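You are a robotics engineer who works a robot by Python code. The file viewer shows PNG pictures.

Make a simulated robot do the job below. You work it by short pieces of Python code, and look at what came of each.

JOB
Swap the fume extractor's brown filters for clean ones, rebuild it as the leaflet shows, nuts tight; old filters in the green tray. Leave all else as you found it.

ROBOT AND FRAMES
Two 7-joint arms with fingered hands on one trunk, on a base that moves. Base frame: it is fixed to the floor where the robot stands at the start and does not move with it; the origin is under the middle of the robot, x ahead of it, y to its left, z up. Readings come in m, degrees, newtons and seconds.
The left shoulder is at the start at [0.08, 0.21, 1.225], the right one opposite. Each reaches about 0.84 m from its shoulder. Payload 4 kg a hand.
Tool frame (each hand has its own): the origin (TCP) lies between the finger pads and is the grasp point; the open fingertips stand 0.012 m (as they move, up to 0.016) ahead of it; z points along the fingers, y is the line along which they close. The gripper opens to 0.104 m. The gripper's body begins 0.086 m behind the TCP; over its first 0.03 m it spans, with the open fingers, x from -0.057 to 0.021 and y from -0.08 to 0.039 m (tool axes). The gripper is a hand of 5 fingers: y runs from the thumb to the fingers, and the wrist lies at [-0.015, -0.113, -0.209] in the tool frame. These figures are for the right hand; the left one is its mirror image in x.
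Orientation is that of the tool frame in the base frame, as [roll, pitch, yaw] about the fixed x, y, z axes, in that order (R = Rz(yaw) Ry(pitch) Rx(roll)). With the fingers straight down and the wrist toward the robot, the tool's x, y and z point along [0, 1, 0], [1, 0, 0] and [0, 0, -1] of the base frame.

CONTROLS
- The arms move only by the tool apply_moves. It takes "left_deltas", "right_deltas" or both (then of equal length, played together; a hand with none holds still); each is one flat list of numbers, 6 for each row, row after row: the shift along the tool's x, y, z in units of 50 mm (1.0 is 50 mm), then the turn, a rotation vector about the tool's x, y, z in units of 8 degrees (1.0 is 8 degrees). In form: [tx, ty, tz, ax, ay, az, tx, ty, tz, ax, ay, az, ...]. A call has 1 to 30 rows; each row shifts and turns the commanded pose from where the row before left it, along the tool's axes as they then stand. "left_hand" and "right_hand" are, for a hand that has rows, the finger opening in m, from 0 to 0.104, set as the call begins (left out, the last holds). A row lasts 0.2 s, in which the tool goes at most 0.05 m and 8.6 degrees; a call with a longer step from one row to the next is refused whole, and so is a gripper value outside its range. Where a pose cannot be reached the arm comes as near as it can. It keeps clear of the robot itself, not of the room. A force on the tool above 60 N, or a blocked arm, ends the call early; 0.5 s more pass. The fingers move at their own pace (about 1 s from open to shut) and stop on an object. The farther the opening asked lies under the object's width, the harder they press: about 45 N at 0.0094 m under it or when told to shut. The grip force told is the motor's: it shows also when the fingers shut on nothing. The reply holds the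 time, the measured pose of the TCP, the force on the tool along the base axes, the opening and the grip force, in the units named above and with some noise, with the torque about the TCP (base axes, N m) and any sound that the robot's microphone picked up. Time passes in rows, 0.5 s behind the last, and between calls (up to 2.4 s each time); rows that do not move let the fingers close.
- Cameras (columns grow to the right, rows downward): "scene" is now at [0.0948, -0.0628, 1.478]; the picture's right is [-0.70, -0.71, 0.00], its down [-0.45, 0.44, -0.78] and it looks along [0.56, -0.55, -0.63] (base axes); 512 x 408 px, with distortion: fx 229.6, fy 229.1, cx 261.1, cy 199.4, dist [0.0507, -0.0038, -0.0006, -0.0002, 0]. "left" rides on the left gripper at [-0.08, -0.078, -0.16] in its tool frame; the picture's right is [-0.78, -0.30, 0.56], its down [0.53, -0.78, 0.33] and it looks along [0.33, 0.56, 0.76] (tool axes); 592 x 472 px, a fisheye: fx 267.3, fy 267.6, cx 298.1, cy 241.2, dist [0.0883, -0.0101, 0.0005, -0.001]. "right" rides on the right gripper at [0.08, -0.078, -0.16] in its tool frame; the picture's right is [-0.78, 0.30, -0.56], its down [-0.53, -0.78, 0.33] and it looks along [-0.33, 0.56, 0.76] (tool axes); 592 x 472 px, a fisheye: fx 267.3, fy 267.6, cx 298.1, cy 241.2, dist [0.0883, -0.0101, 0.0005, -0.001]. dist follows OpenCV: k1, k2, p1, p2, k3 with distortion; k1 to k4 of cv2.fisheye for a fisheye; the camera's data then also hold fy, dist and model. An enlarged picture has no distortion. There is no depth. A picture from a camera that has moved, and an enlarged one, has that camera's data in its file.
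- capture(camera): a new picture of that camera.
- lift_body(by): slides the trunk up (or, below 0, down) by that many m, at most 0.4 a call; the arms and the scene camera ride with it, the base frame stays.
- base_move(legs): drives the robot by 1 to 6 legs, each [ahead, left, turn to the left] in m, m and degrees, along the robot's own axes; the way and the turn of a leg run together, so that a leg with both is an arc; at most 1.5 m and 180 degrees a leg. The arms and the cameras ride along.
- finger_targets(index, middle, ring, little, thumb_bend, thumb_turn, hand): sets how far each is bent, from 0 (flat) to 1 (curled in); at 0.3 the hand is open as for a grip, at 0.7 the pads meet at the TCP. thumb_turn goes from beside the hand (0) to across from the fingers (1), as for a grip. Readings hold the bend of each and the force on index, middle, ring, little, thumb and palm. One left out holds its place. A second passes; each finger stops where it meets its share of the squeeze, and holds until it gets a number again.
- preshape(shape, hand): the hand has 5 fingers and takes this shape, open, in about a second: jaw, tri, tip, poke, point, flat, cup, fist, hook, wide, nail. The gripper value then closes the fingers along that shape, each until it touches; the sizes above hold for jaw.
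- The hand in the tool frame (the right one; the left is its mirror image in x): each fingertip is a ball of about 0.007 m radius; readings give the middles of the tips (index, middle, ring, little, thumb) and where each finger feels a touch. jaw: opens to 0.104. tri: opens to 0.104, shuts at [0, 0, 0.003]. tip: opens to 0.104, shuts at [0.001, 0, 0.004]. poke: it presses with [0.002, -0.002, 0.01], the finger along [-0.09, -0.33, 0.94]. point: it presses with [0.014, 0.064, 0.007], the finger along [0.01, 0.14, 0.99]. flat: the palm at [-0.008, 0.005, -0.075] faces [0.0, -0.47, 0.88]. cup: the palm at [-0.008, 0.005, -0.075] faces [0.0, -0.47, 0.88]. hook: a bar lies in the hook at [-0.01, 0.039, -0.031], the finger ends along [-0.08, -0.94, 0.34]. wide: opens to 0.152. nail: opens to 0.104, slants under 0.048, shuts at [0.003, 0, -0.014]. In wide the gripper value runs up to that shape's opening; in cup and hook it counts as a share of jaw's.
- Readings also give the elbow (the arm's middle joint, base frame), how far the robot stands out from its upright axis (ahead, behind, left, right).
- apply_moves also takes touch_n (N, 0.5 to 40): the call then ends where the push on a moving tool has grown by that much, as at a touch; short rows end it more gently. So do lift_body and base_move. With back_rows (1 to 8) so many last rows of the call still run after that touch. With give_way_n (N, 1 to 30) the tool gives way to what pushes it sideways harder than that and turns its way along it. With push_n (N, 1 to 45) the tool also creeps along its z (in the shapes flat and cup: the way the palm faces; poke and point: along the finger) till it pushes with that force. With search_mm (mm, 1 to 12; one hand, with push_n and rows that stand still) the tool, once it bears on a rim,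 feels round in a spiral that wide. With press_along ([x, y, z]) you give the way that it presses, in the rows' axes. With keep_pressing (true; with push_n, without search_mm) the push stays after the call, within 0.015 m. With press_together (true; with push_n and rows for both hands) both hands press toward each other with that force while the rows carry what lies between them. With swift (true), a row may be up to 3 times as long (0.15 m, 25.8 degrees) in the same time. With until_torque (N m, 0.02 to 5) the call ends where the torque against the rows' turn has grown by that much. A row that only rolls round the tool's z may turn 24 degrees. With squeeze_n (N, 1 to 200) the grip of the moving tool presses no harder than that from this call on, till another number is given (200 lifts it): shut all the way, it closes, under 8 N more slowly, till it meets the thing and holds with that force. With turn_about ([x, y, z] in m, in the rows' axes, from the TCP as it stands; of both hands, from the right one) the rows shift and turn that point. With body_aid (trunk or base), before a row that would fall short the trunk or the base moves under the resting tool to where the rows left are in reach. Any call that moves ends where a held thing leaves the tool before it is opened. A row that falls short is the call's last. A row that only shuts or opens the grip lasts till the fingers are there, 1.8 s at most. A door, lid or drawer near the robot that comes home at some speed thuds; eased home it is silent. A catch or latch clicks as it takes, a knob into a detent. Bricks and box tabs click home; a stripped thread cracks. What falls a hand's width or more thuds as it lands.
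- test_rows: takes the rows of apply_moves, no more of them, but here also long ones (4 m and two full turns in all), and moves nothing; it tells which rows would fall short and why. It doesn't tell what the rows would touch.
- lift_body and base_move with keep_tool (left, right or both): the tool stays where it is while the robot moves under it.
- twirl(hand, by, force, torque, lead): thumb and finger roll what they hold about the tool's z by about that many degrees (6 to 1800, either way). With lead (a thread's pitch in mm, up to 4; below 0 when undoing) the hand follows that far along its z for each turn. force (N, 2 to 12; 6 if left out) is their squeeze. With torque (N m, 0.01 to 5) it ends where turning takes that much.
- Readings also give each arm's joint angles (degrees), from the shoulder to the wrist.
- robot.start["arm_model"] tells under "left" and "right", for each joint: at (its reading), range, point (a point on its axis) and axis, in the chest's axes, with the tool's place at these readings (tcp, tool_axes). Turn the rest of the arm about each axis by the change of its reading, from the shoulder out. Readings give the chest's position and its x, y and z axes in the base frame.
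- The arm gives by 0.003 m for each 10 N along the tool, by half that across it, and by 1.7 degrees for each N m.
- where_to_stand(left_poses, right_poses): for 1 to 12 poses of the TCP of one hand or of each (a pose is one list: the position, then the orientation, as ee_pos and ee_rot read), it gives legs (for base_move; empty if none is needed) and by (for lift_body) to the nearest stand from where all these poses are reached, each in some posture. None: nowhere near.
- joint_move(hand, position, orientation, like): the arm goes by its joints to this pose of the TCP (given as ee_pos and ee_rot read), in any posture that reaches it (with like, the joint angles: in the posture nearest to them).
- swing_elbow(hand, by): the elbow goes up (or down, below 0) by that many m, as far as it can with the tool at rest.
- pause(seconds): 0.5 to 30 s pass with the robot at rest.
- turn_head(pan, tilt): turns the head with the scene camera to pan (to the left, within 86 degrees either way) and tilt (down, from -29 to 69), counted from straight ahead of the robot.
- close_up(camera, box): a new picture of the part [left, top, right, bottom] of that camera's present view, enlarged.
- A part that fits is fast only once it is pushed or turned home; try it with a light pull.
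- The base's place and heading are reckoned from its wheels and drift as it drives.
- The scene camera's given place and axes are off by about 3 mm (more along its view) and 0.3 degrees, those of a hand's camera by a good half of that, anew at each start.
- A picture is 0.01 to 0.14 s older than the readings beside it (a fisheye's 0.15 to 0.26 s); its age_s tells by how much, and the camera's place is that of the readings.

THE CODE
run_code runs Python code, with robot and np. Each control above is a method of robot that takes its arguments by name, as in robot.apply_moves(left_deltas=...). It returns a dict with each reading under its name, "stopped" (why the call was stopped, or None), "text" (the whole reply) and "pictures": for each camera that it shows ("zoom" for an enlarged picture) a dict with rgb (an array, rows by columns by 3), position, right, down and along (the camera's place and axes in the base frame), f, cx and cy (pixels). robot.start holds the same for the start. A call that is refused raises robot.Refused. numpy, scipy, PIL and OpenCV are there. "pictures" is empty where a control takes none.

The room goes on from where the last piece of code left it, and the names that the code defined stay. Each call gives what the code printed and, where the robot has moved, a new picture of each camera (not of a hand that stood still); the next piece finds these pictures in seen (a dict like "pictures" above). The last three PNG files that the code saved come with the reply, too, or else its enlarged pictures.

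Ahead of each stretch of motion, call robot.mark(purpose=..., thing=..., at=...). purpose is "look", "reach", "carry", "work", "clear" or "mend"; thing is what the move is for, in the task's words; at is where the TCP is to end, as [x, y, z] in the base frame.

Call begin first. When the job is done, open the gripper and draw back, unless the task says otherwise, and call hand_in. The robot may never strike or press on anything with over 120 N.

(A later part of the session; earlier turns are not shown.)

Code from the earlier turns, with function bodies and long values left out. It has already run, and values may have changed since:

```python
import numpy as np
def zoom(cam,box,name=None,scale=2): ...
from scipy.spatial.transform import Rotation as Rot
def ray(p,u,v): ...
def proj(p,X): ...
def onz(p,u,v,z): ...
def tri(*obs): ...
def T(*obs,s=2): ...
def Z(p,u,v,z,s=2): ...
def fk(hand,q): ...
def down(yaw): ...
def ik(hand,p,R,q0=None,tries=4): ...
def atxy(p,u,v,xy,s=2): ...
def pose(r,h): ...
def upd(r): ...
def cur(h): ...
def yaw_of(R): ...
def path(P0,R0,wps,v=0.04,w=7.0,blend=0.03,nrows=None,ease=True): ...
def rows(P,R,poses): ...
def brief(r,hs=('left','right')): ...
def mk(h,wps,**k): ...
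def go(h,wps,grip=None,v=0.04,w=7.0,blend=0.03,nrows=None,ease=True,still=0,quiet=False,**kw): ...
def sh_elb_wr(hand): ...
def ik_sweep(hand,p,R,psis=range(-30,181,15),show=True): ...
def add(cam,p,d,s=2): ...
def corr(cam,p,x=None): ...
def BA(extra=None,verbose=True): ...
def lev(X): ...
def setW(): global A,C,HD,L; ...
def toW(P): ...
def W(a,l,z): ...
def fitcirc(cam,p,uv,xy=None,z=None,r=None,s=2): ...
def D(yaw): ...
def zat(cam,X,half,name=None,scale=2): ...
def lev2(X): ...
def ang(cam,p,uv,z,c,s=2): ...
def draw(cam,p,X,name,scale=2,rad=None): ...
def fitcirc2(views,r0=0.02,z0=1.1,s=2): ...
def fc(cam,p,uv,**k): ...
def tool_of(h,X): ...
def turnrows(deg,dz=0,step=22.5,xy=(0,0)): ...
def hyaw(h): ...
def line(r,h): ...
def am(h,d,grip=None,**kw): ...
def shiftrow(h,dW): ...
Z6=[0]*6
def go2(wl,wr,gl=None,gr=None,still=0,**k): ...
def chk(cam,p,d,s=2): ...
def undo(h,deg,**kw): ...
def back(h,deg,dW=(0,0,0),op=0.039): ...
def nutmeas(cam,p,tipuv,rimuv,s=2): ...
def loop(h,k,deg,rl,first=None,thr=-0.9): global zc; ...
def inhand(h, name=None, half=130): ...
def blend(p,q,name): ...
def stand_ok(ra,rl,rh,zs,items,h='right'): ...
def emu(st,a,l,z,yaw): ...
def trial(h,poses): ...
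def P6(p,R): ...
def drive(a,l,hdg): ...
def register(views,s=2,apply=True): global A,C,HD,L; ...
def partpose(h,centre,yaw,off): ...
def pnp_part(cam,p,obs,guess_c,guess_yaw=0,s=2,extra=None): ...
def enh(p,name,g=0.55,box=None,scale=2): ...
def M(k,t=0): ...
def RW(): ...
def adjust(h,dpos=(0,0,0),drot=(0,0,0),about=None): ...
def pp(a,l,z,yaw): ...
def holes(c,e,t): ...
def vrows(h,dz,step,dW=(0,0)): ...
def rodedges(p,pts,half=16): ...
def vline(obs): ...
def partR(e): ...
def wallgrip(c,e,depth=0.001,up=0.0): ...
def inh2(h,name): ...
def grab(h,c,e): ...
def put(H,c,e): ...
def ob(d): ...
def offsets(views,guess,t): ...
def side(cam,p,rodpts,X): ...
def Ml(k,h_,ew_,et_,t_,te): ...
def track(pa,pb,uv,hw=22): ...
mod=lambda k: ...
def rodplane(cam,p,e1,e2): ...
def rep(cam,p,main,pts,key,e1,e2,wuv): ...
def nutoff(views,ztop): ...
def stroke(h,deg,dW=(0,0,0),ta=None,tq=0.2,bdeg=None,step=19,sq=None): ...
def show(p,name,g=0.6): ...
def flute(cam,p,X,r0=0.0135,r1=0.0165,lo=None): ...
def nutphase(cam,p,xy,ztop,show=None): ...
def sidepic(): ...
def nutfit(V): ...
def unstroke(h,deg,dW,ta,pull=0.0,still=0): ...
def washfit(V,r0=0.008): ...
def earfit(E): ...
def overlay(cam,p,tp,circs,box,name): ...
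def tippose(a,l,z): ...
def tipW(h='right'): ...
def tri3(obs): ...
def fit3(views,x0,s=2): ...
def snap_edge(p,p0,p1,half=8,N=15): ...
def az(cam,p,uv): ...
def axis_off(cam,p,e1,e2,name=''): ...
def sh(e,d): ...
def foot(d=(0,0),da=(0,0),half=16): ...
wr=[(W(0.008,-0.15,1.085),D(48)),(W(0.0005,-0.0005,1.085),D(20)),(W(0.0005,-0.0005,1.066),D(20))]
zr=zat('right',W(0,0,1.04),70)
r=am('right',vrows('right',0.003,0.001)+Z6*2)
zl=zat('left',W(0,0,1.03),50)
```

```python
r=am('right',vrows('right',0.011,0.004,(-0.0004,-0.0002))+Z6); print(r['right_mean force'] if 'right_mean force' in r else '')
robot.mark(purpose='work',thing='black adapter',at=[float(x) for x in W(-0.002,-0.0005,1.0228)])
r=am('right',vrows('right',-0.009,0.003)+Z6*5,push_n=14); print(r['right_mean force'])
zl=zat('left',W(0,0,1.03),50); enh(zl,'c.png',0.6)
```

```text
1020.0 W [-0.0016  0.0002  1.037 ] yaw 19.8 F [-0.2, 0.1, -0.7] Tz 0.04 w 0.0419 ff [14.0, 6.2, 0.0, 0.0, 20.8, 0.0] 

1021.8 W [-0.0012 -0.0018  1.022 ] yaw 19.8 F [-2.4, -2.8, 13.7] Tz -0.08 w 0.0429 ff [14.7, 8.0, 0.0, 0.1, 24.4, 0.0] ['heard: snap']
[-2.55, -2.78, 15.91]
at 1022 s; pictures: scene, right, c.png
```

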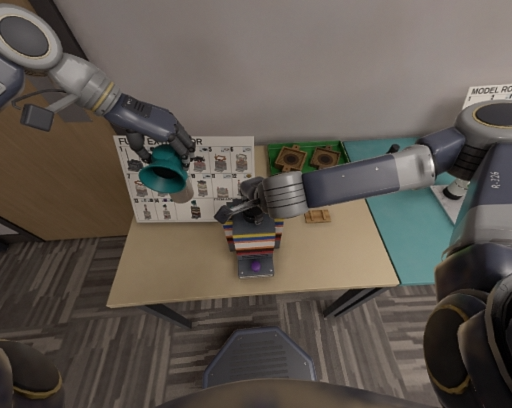

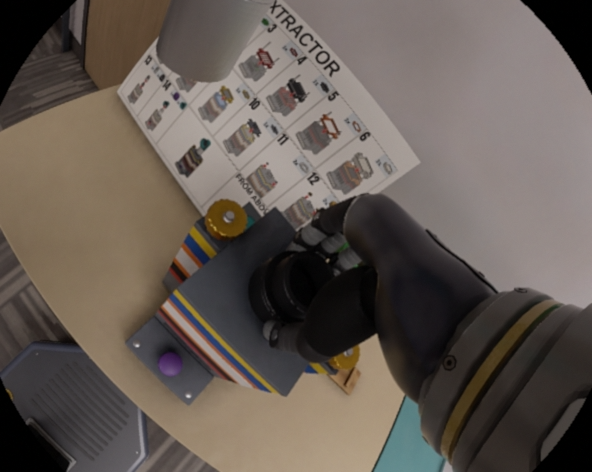

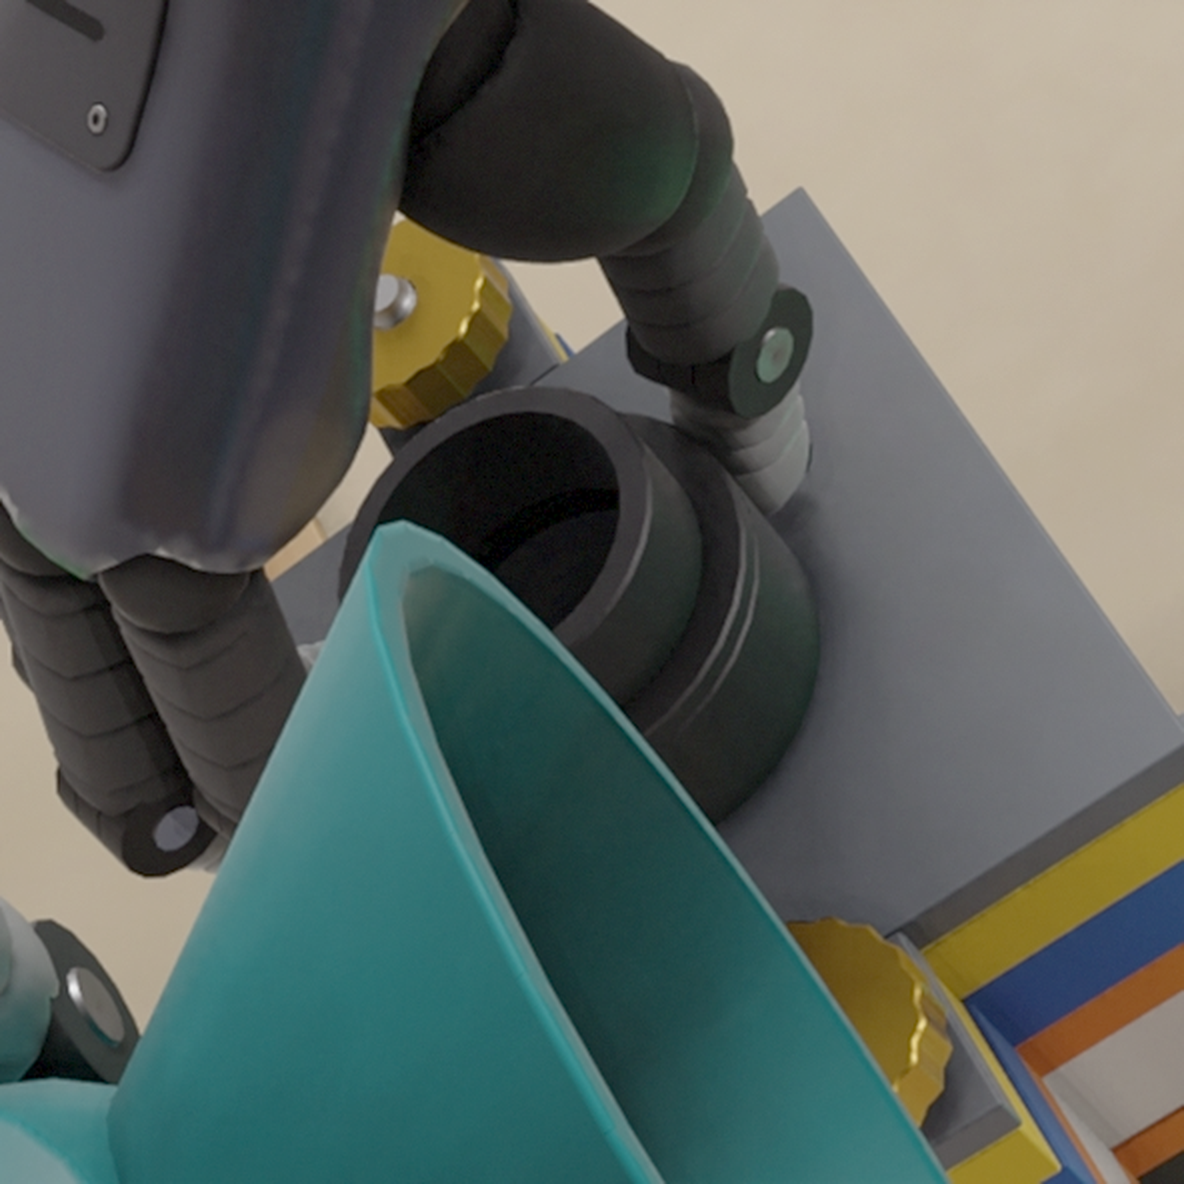

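```python
r=am('right',vrows('right',0.007,0.0035)+Z6*2)
for i in range(4):
    Fz=r['right_mean force'][2]
    if Fz<-2.5 or toW(cur('right')[0])[2]>1.0265: break
    r=am('right',vrows('right',float(np.clip((Fz+3.8)*0.00045,0.001,0.004)),0.002)+Z6*2)
print(r['right_mean force'])
def side(beta,gamma=0):
    b,g=np.radians([beta,gamma])
    y=np.array([np.cos(g),np.sin(g),0]); h=np.array([-np.sin(g),np.cos(g),0])
    z=h*np.cos(b)-np.array([0,0,np.sin(b)]); x=np.cross(y,z)
    return RW()@np.stack([x,y,z],1)
for beta,gamma in [(25,0),(30,0),(30,15),(30,-15),(35,0)]:
    Rs=side(beta,gamma); G=W(0,0,1.074); S=G-Rs[:,2]*0.13
    print(beta,gamma,trial('right',[(W(-0.001,0,1.085),D(20)),(W(0,-0.08,1.11),side(65,10)),(S,Rs),(G,Rs)]))
```

```text
1022.7 W [-0.0021 -0.0022  1.0239] yaw 19.9 F [0.2, -2.1, -2.1] Tz -0.03 w 0.0419 ff [14.5, 7.9, 0.1, 0.0, 21.6, 0.0] 
1023.4 W [-0.002  -0.0023  1.0244] yaw 19.9 F [-0.2, -1.8, -5.9] Tz -0.09 w 0.0419 ff [14.0, 7.2, 0.0, 0.0, 21.5, 0.1] 
[-0.27, -1.6, -5.48]
25 0 every row is in reach
right 
30 0 every row is in reach
right 
30 15 every row is in reach
right 
30 -15 every row is in reach
right 
35 0 every row is in reach
right
at 1023 s; pictures: scene
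```

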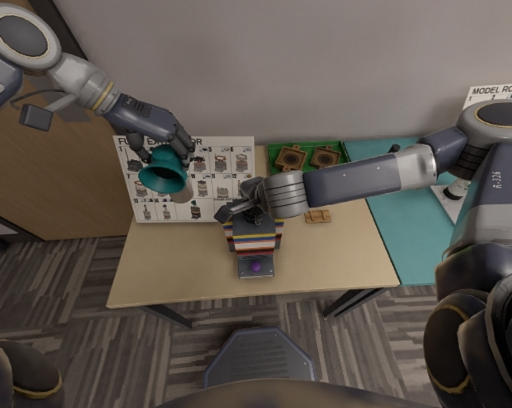

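```python
RS=side(30,0); SO=W(0,-0.15,1.11)
robot.mark(purpose='clear',thing='black adapter',at=[float(x) for x in SO])
r=am('right',Z6*3,grip=0.078)
wr=[(W(-0.001,-0.001,1.085),D(20)),(W(0,-0.09,1.11),side(65,10)),(SO,RS)]
print(trial('right',wr))
r=go('right',wr,v=0.035,blend=0.015)
r=upd(robot.preshape(shape='tri',hand='right')); line(r,'right')
robot.mark(purpose='carry',thing='teal hood with its tube',at=[float(x) for x in W(0,0,1.14)])
RT=D(-90.2)@Rot.from_euler('y',2.8,degrees=True).as_matrix()
wl=[(W(-0.003,0.015,1.178),RT),(W(-0.0055,0.0,1.174),RT),(W(-0.0055,0.0,1.162),RT)]
print(trial('left',wl))
r=go('left',wl,v=0.03,blend=0.008,still=1)
zr=zat('right',W(0,0,1.06),50); enh(zr,'a.png',0.7)
zs=zat('scene',W(0,0,1.045),20); enh(zs,'b.png',0.7)
```

```text
1025.8 W [-0.0018 -0.0004  1.0245] yaw 19.9 F [0.2, -0.4, -0.3] Tz 0.0 w 0.0795 ff [0.0, 0.0, 0.0, 0.0, 0.0, 0.0] 
every row is in reach
right 
t 1028.8 stopped: None
  right pos [ 0.5078 -0.721   1.1114] ('W', array([ 0.001 , -0.1482,  1.1114])) rot [179.7, -60.2, 72.2] F [0.3, 0.4, 0.7] T [-0.01, 0.0, 0.02] w 0.0795 g 0.1 ff [0.0, 0.0, 0.0, 0.0, 0.0, 0.1] q [96.7, 61.3, -96.5, 117.3, 101.8, -40.9, 26.6]
  note: right joints allow a turn about the tool's z of: [180.0, -190.0]
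1029.7 W [ 0.0009 -0.1481  1.1116] yaw 0.2 F [0.0, 0.1, -0.7] Tz 0.0 w 0.0982 ff [0.0, 0.1, 0.1, 0.0, 0.0, 0.0] 
every row is in reach
left 
t 1032.7 stopped: None
  left pos [ 0.5501 -0.5803  1.1619] ('W', array([-0.003 , -0.0013,  1.1619])) rot [179.5, -3.0, -18.6] F [0.6, 0.5, -0.9] T [0.0, 0.01, -0.03] w 0.04 g 31.9 ff [17.7, 10.3, 0.0, 0.1, 27.7, 0.0] q [31.0, 96.8, -79.9, 96.7, 111.8, -64.2, -27.8]
  note: left joints allow a turn about the tool's z of: [120.0, -20.0]
at 1037 s; pictures: scene, right, left, a.png, b.png
```

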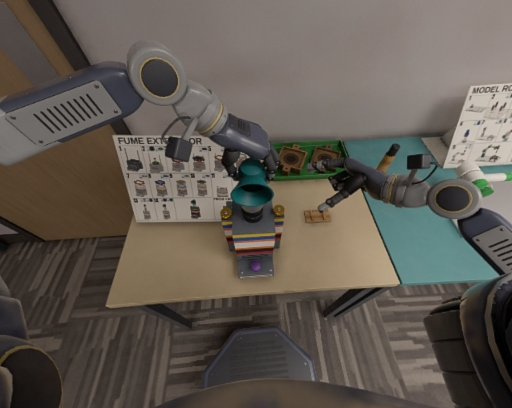

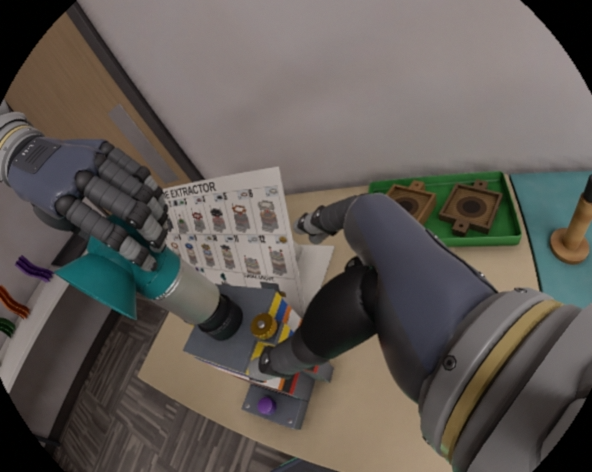

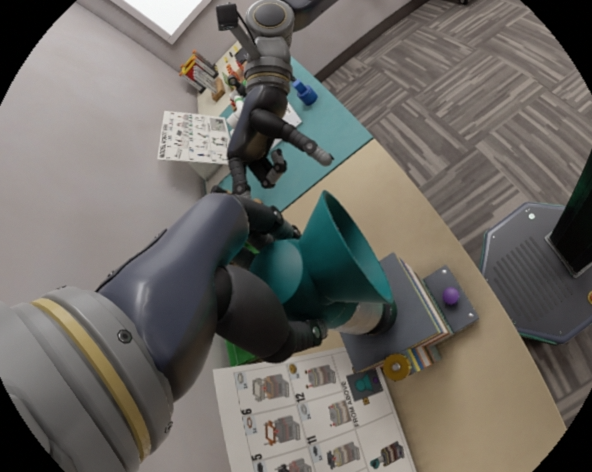

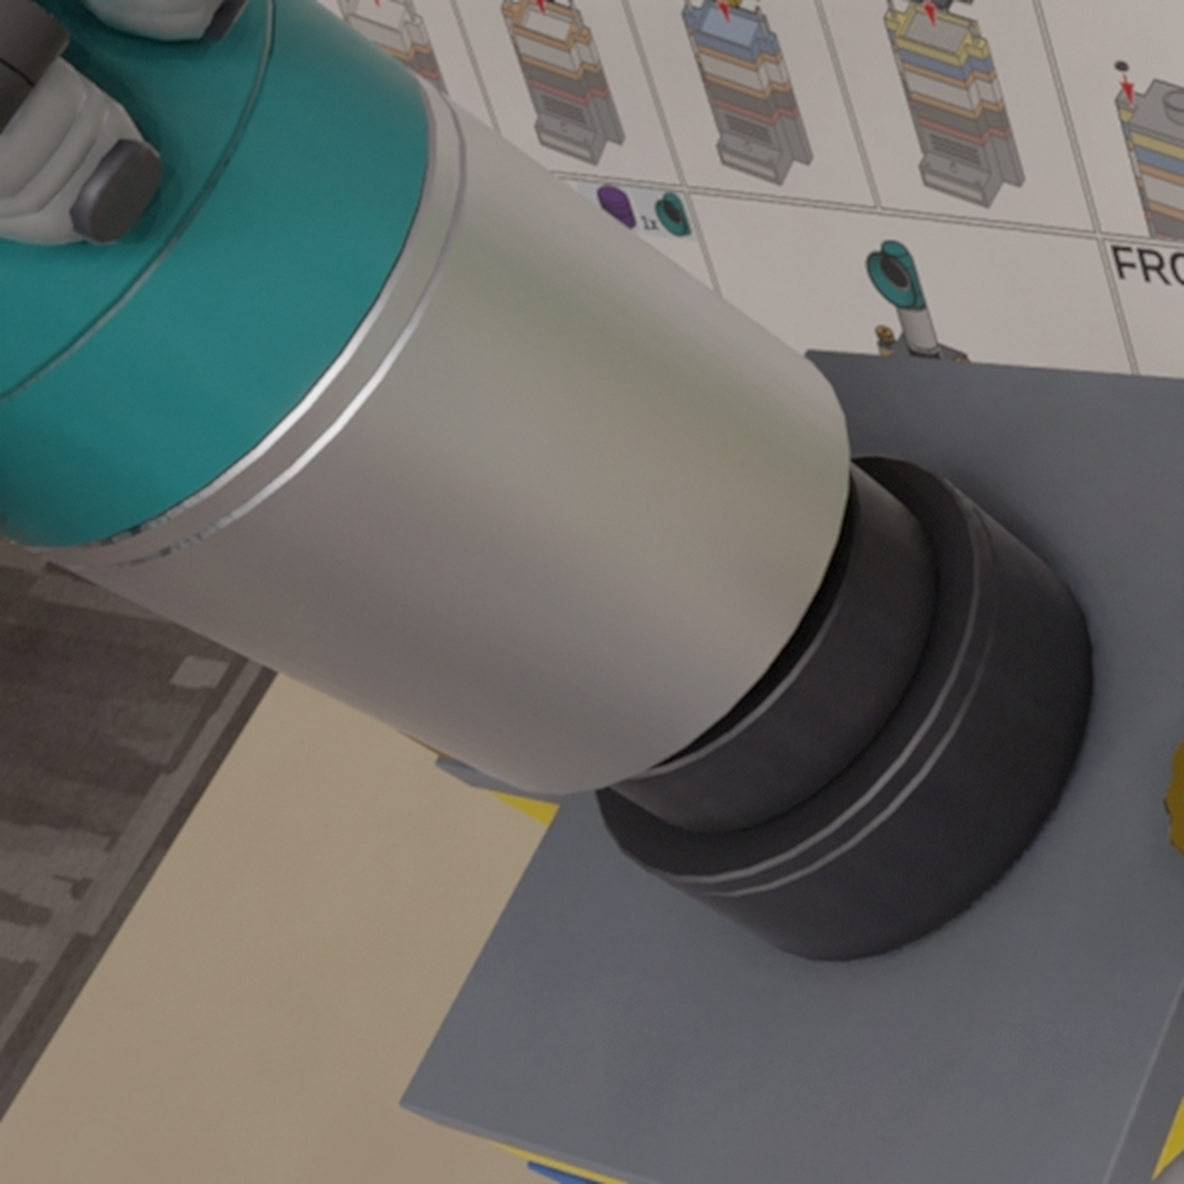

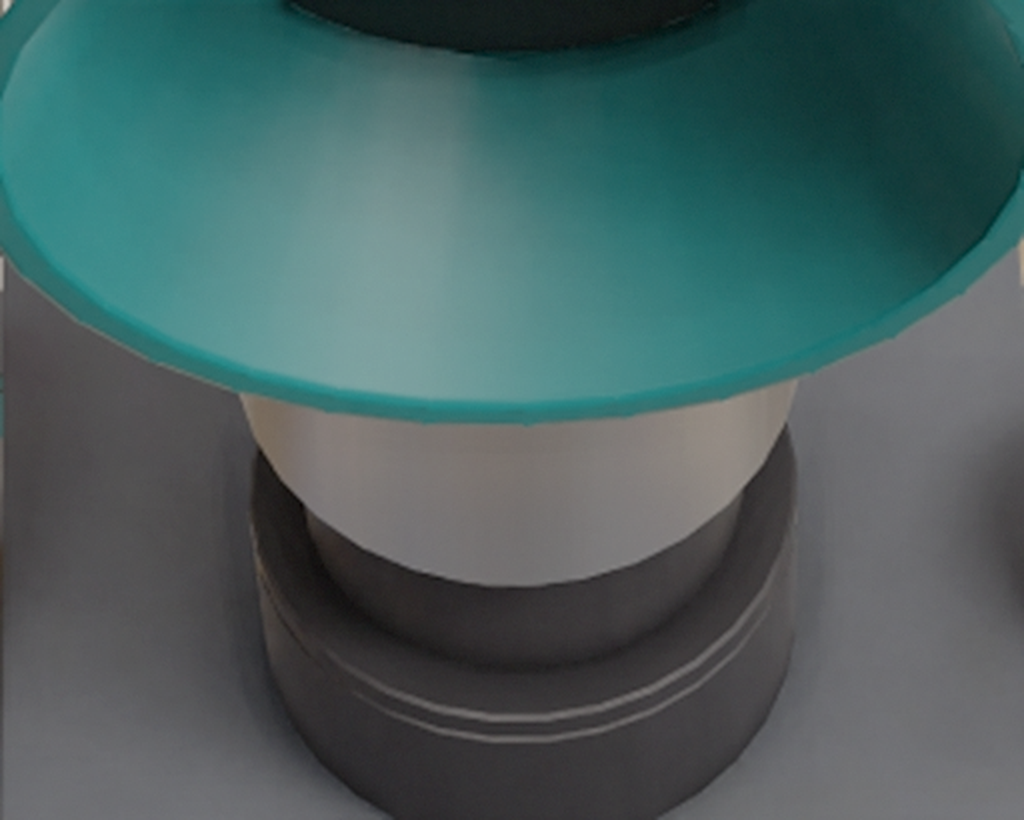

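```python
snap_edge.__defaults__=(7,15)
t1=axis_off('right',zr,((730,302),(800,354)),((410,735),(500,780)),'tube foot')
t1b=axis_off('right',zr,((480,120),(545,167)),((150,610),(240,655)),'tube up')
a1=axis_off('right',zr,((995,520),(1065,590)),((690,895),(785,947)),'adapter')
s1=axis_off('right',zr,((860,470),(905,510)),((620,793),(670,820)),'spigot')
tS=[(248,415),(280,478),(350,542),(430,576),(510,587),(600,573),(690,531),(760,468),(790,408)]
shS=[(262,572),(310,635),(380,686),(450,710),(525,719),(610,706),(690,670),(755,608),(788,545)]
x,e=fitcirc('scene',zs,tS,r=0.0274,z=1.0555); y,e2=fitcirc('scene',zs,shS,r=0.0271,z=1.033); print(toW(x[:3]),e,toW(y[:3]),e2)
dl=toW(x[:3])[1]-toW(y[:3])[1]
print('da',((t1[0]-s1[0])-t1[1][1]*dl)/t1[1][0],'dl',dl)
```

```text
tube foot right off 1.35 mm along [-0.95  0.3 ] r 27.40 z 1.068 1.064 0.0 0.5
tube up right off 3.56 mm along [-0.95  0.3 ] r 27.35 z 1.109 1.099 0.25 -0.75
adapter right off 1.20 mm along [-0.95  0.3 ] r 27.26 z 1.012 1.015 -2.0 1.75
spigot right off 1.19 mm along [-0.95  0.3 ] r 22.02 z 1.039 1.037 -2.5 2.0
[ 0.001  -0.0003  1.0555] 0.0002635435005217575 [-0.0008 -0.0001  1.033 ] 0.0005378990233858433
da -0.00023420183422772403 dl -0.00022447088733477548
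at 1037 s; pictures: none, as the robot has not moved
```

```python
r=am('left',vrows('left',-0.004,0.002,(-0.001,0.0002))+vrows('left',-0.007,0.0015),touch_n=3)
zr=zat('right',W(0,0,1.06),50); enh(zr,'a.png',0.7)
zs=zat('scene',W(0,0,1.045),20); enh(zs,'b.png',0.7)
```

```text
1041.3 W [-0.0051 -0.0017  1.1535] yaw -90.3 F [0.1, 0.1, -1.5] Tz -0.03 w 0.04 ff [17.7, 10.3, 0.1, 0.1, 27.5, 0.0] ["stopped in row 7 (left hand): the force on the tool changed by as much as was asked; the commanded pose now lies on the row's line, as far along as the tool got"]
at 1046 s; pictures: scene, left, a.png, b.png
```

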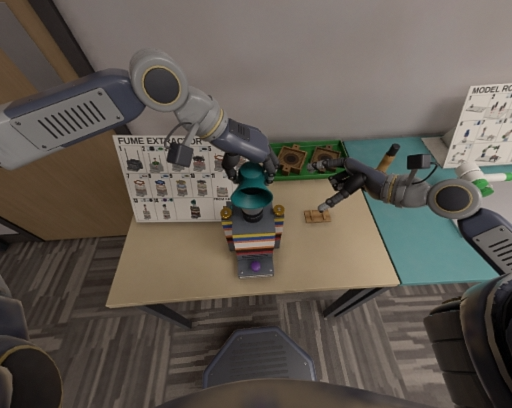

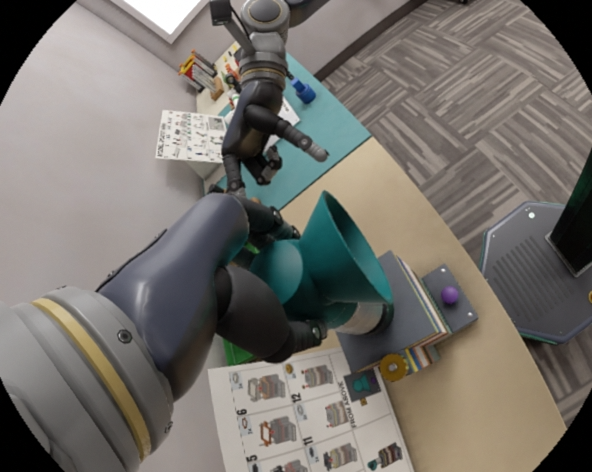

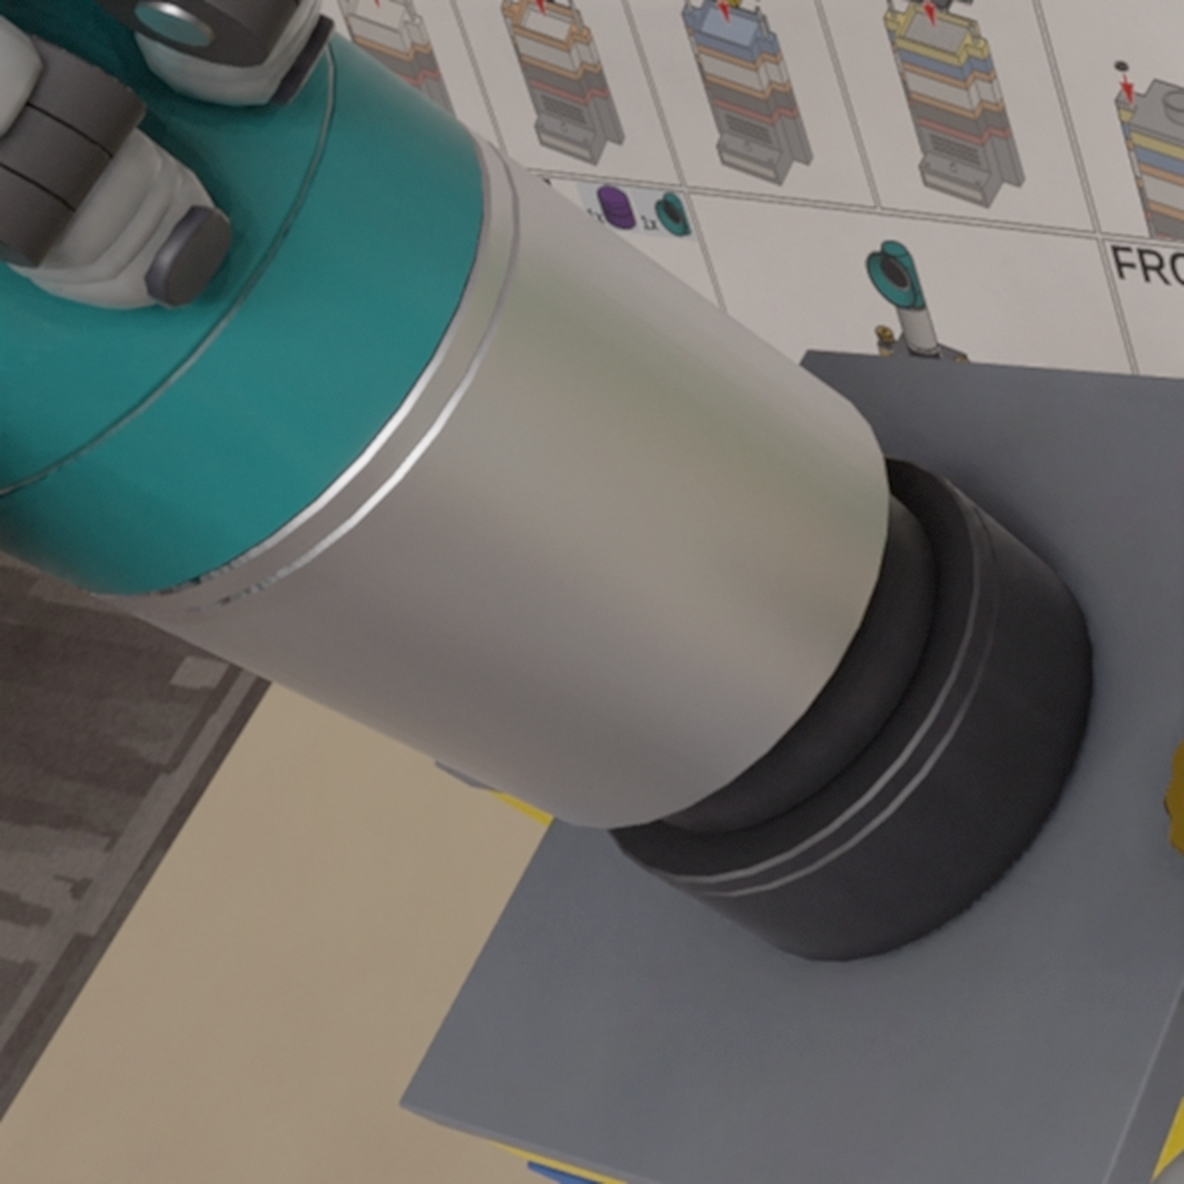

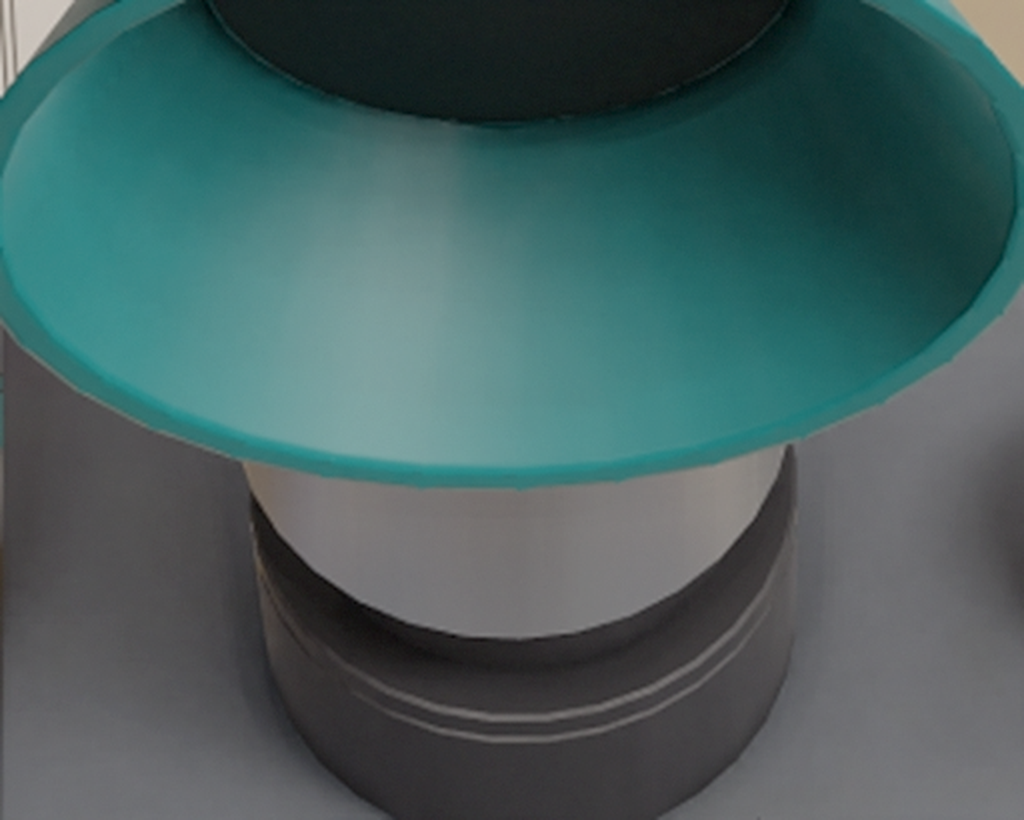

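```python
t1=axis_off('right',zr,((740,323),(840,398)),((420,752),(530,810)),'tube foot')
t1b=axis_off('right',zr,((540,180),(600,220)),((170,632),(250,672)),'tube up')
tS=[(250,480),(290,540),(360,600),(440,630),(515,639),(600,625),(680,588),(750,520),(780,460)]
x,e=fitcirc('scene',zs,tS,r=0.0274,z=1.048); y,e2=fitcirc('scene',zs,shS,r=0.0271,z=1.033); print(toW(x[:3]),e,toW(y[:3]),e2)
dl=toW(x[:3])[1]-toW(y[:3])[1]; print(dl)
```

```text
tube foot right off 2.36 mm along [-0.95  0.3 ] r 27.82 z 1.062 1.059 -3.25 5.25
tube up right off 4.11 mm along [-0.95  0.3 ] r 27.68 z 1.099 1.096 -4.0 0.0
[-0.0001  0.0005  1.048 ] 0.0004413754751317646 [-0.0008  0.      1.033 ] 0.0005378990233858433
0.00047270294776901776
at 1046 s; pictures: none, as the robot has not moved
```

```python
robot.mark(purpose='work',thing='teal hood with its tube',at=[float(x) for x in W(0,0,1.14)])
r=am('left',shiftrow('left',(0.0007,-0.0001,0))*4+Z6*3,push_n=1.2)
print(r['left_mean force'],r['left_ee_rot'])
zr=zat('right',W(0,0,1.06),50); enh(zr,'a.png',0.7)
zs=zat('scene',W(0,0,1.045),20); enh(zs,'b.png',0.7)
```

```text
1048.7 W [-0.0031 -0.0006  1.1514] yaw -90.3 F [-0.4, -0.4, -0.8] Tz -0.02 w 0.0402 ff [18.6, 12.8, 0.0, 0.0, 28.1, 0.1] 
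[0.14, -0.07, -1.52] [179.8, -3.0, -18.6]
at 1053 s; pictures: scene, left, a.png, b.png
```

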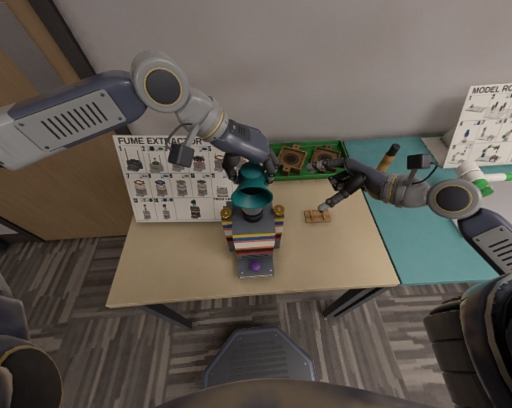

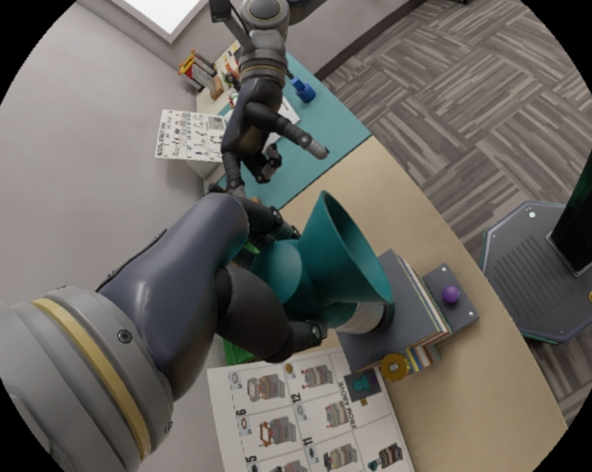

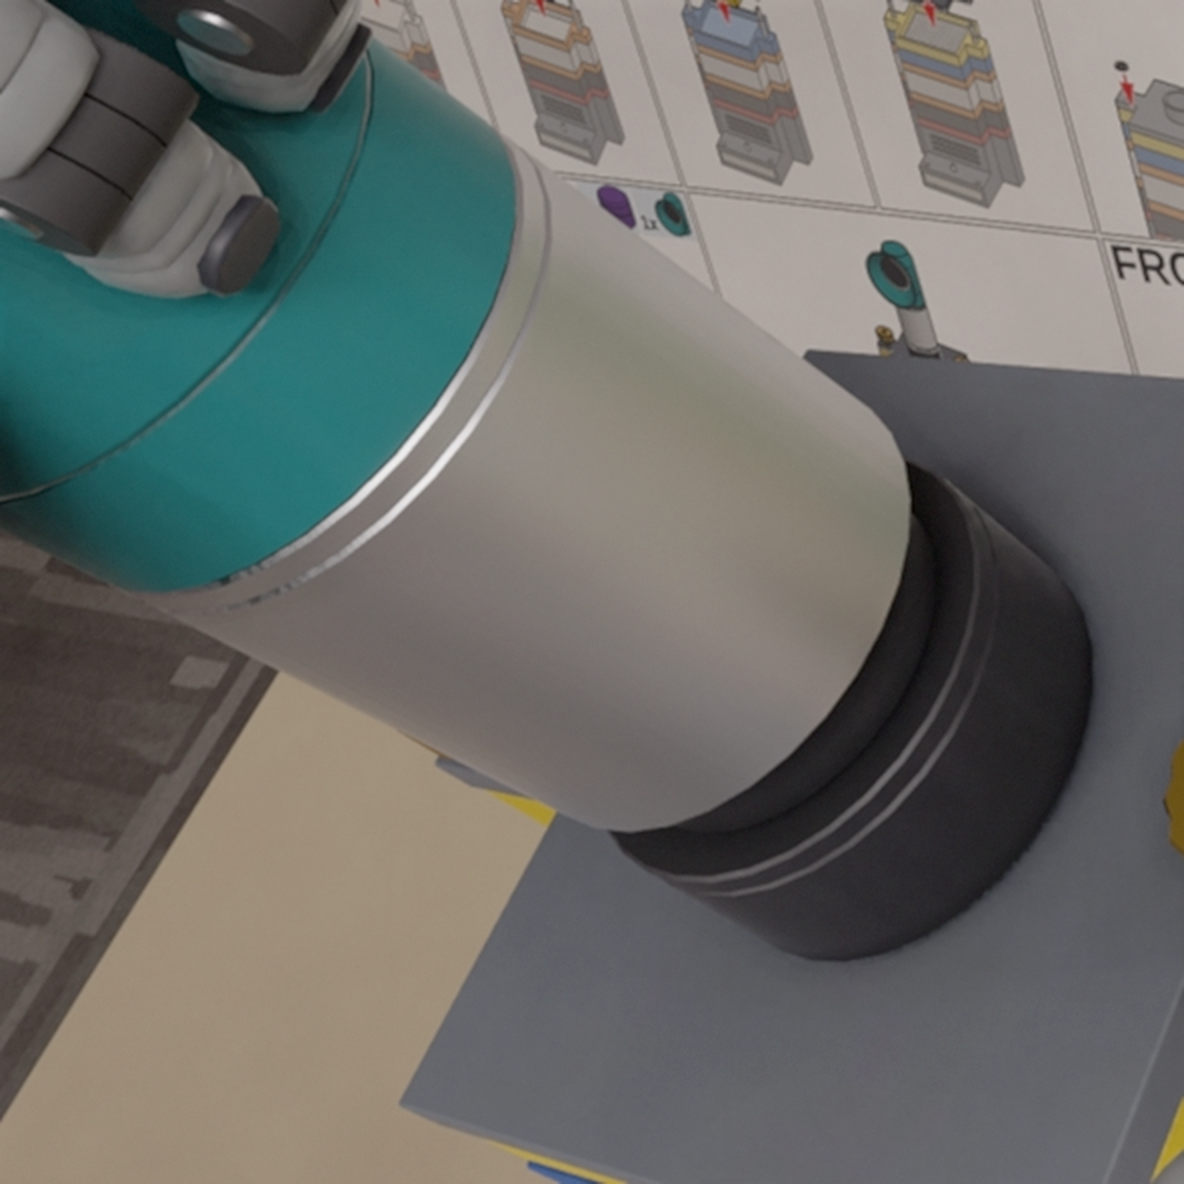

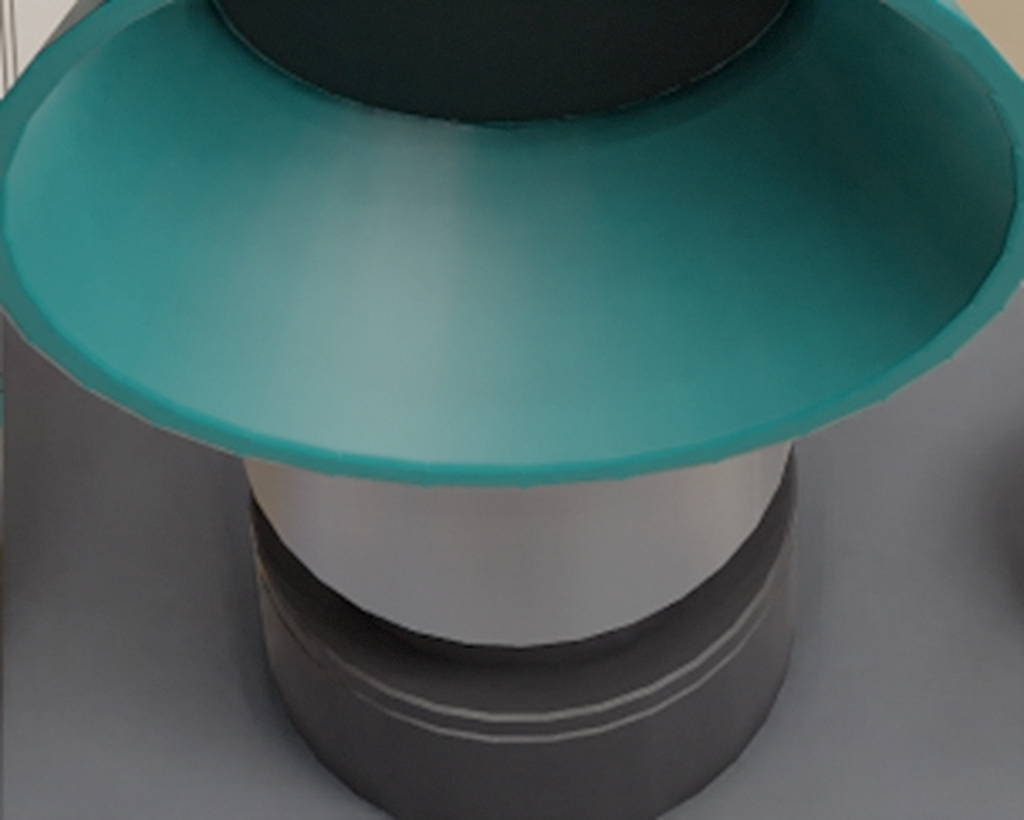

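```python
s=shiftrow('left',(0.0007,0.0001,0)); s[4]=-0.75/8
r=am('left',s*4+Z6*5,push_n=4)
print(r['left_mean force'],r['left_ee_rot'])
zr=zat('right',W(0,0,1.06),50); enh(zr,'a.png',0.7)
zs=zat('scene',W(0,0,1.09),44); enh(zs,'b.png',0.7)
```

```text
1057.2 W [ 0.0004 -0.0002  1.1382] yaw -90.3 F [0.1, -0.5, 1.8] Tz -0.02 w 0.0397 ff [18.6, 12.4, 0.0, 0.0, 28.3, 0.0] 
[0.18, 0.16, -0.73] [179.7, 0.0, -18.6]
at 1061 s; pictures: scene, left, a.png, b.png
```

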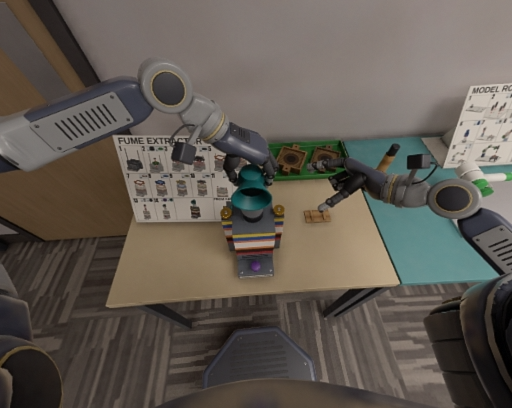

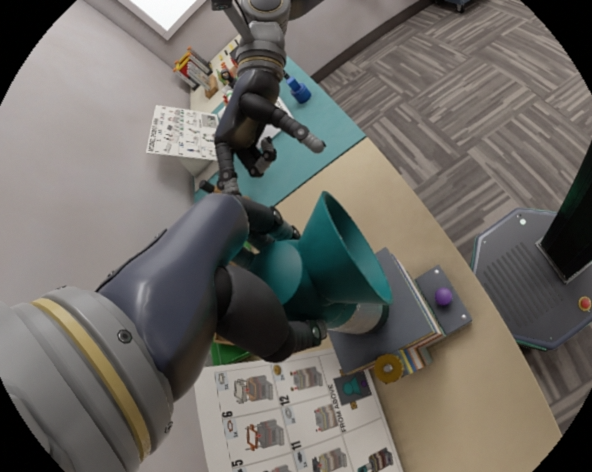

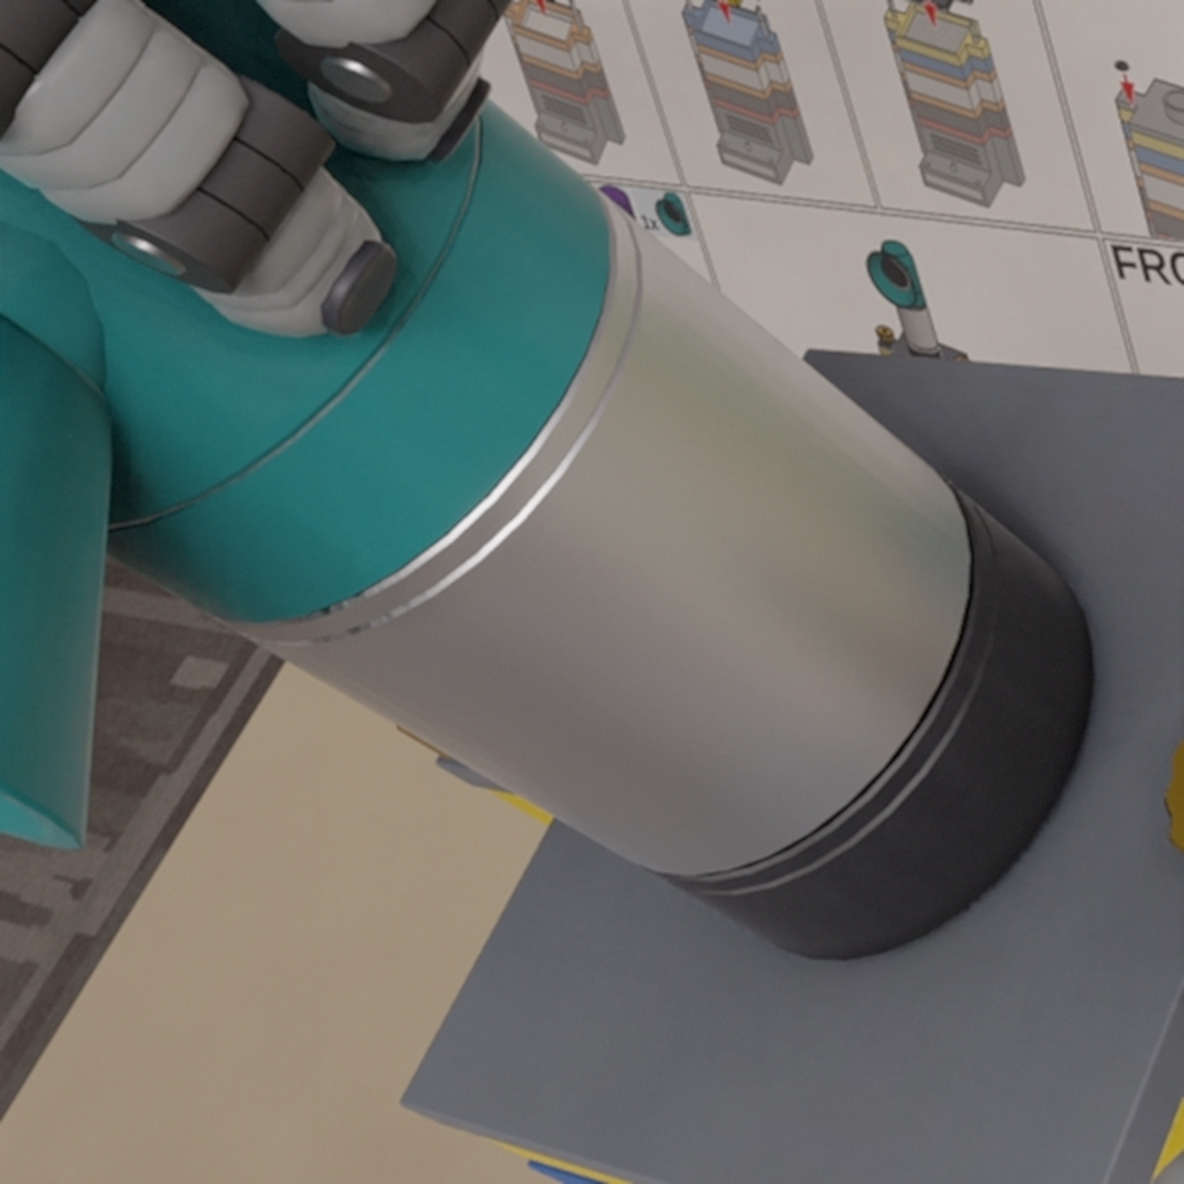

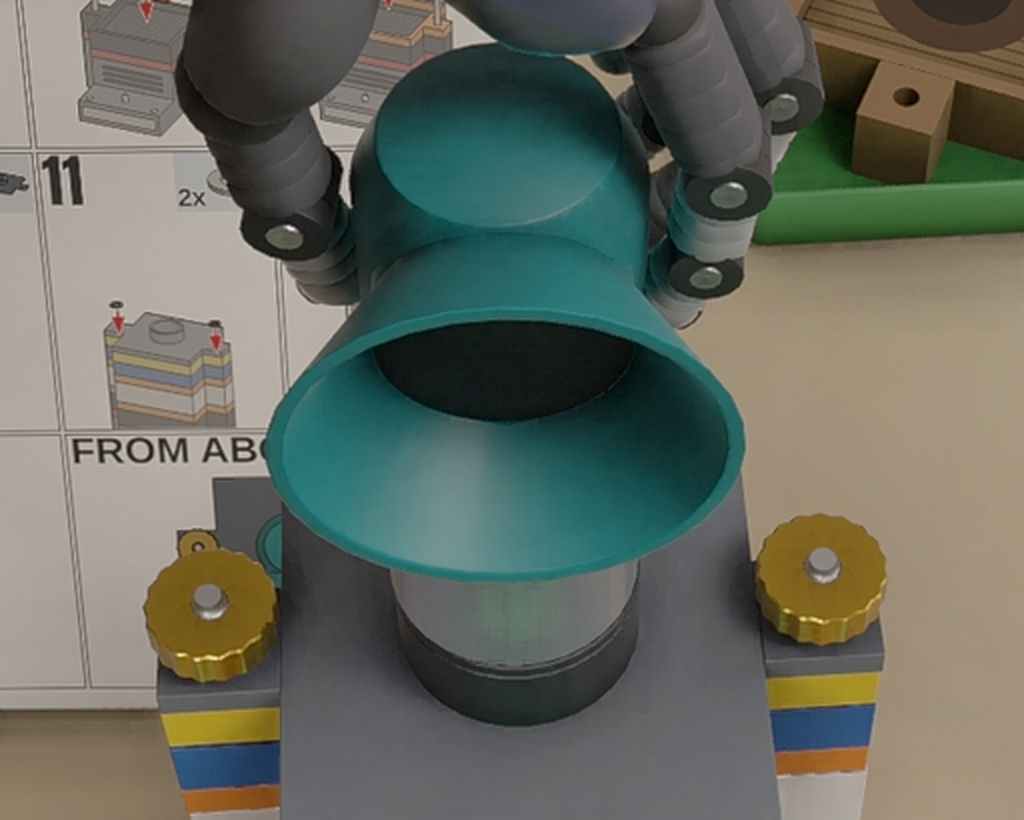

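```python
r=am('left',Z6*5,push_n=16)
print(r['left_mean force'],r['left_ee_rot'])
```

```text
1064.6 W [ 0.0004 -0.0003  1.136 ] yaw -90.2 F [0.2, 2.3, 14.4] Tz 0.03 w 0.0395 ff [17.0, 11.1, 0.0, 0.0, 29.8, 0.0] ['heard: pop']
[0.76, 1.66, 11.22] [179.3, -0.3, -18.5]
at 1065 s; pictures: scene
```

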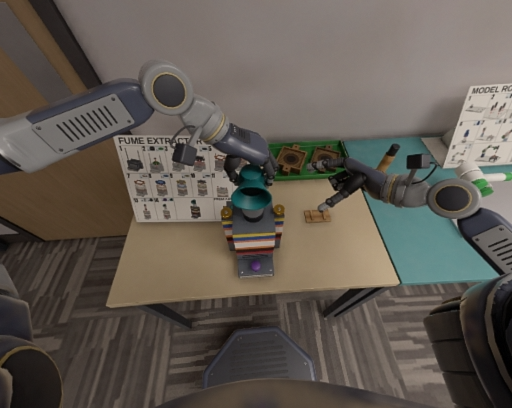

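```python
robot.mark(purpose='mend',thing='teal hood with its tube',at=[float(x) for x in W(0.03,0.17,1.175)])
r=am('left',vrows('left',0.008,0.004)+vrows('left',0.016,0.005)+Z6)
zr=zat('right',W(0,0,1.06),50); enh(zr,'a.png',0.7)
```

```text
1068.2 W [0.0002 0.0001 1.1534] yaw -90.3 F [0.4, -0.2, -1.9] Tz 0.0 w 0.0399 ff [18.4, 10.9, 0.0, 0.0, 27.3, 0.0] ['heard: snap']
at 1070 s; pictures: scene, left, a.png
```

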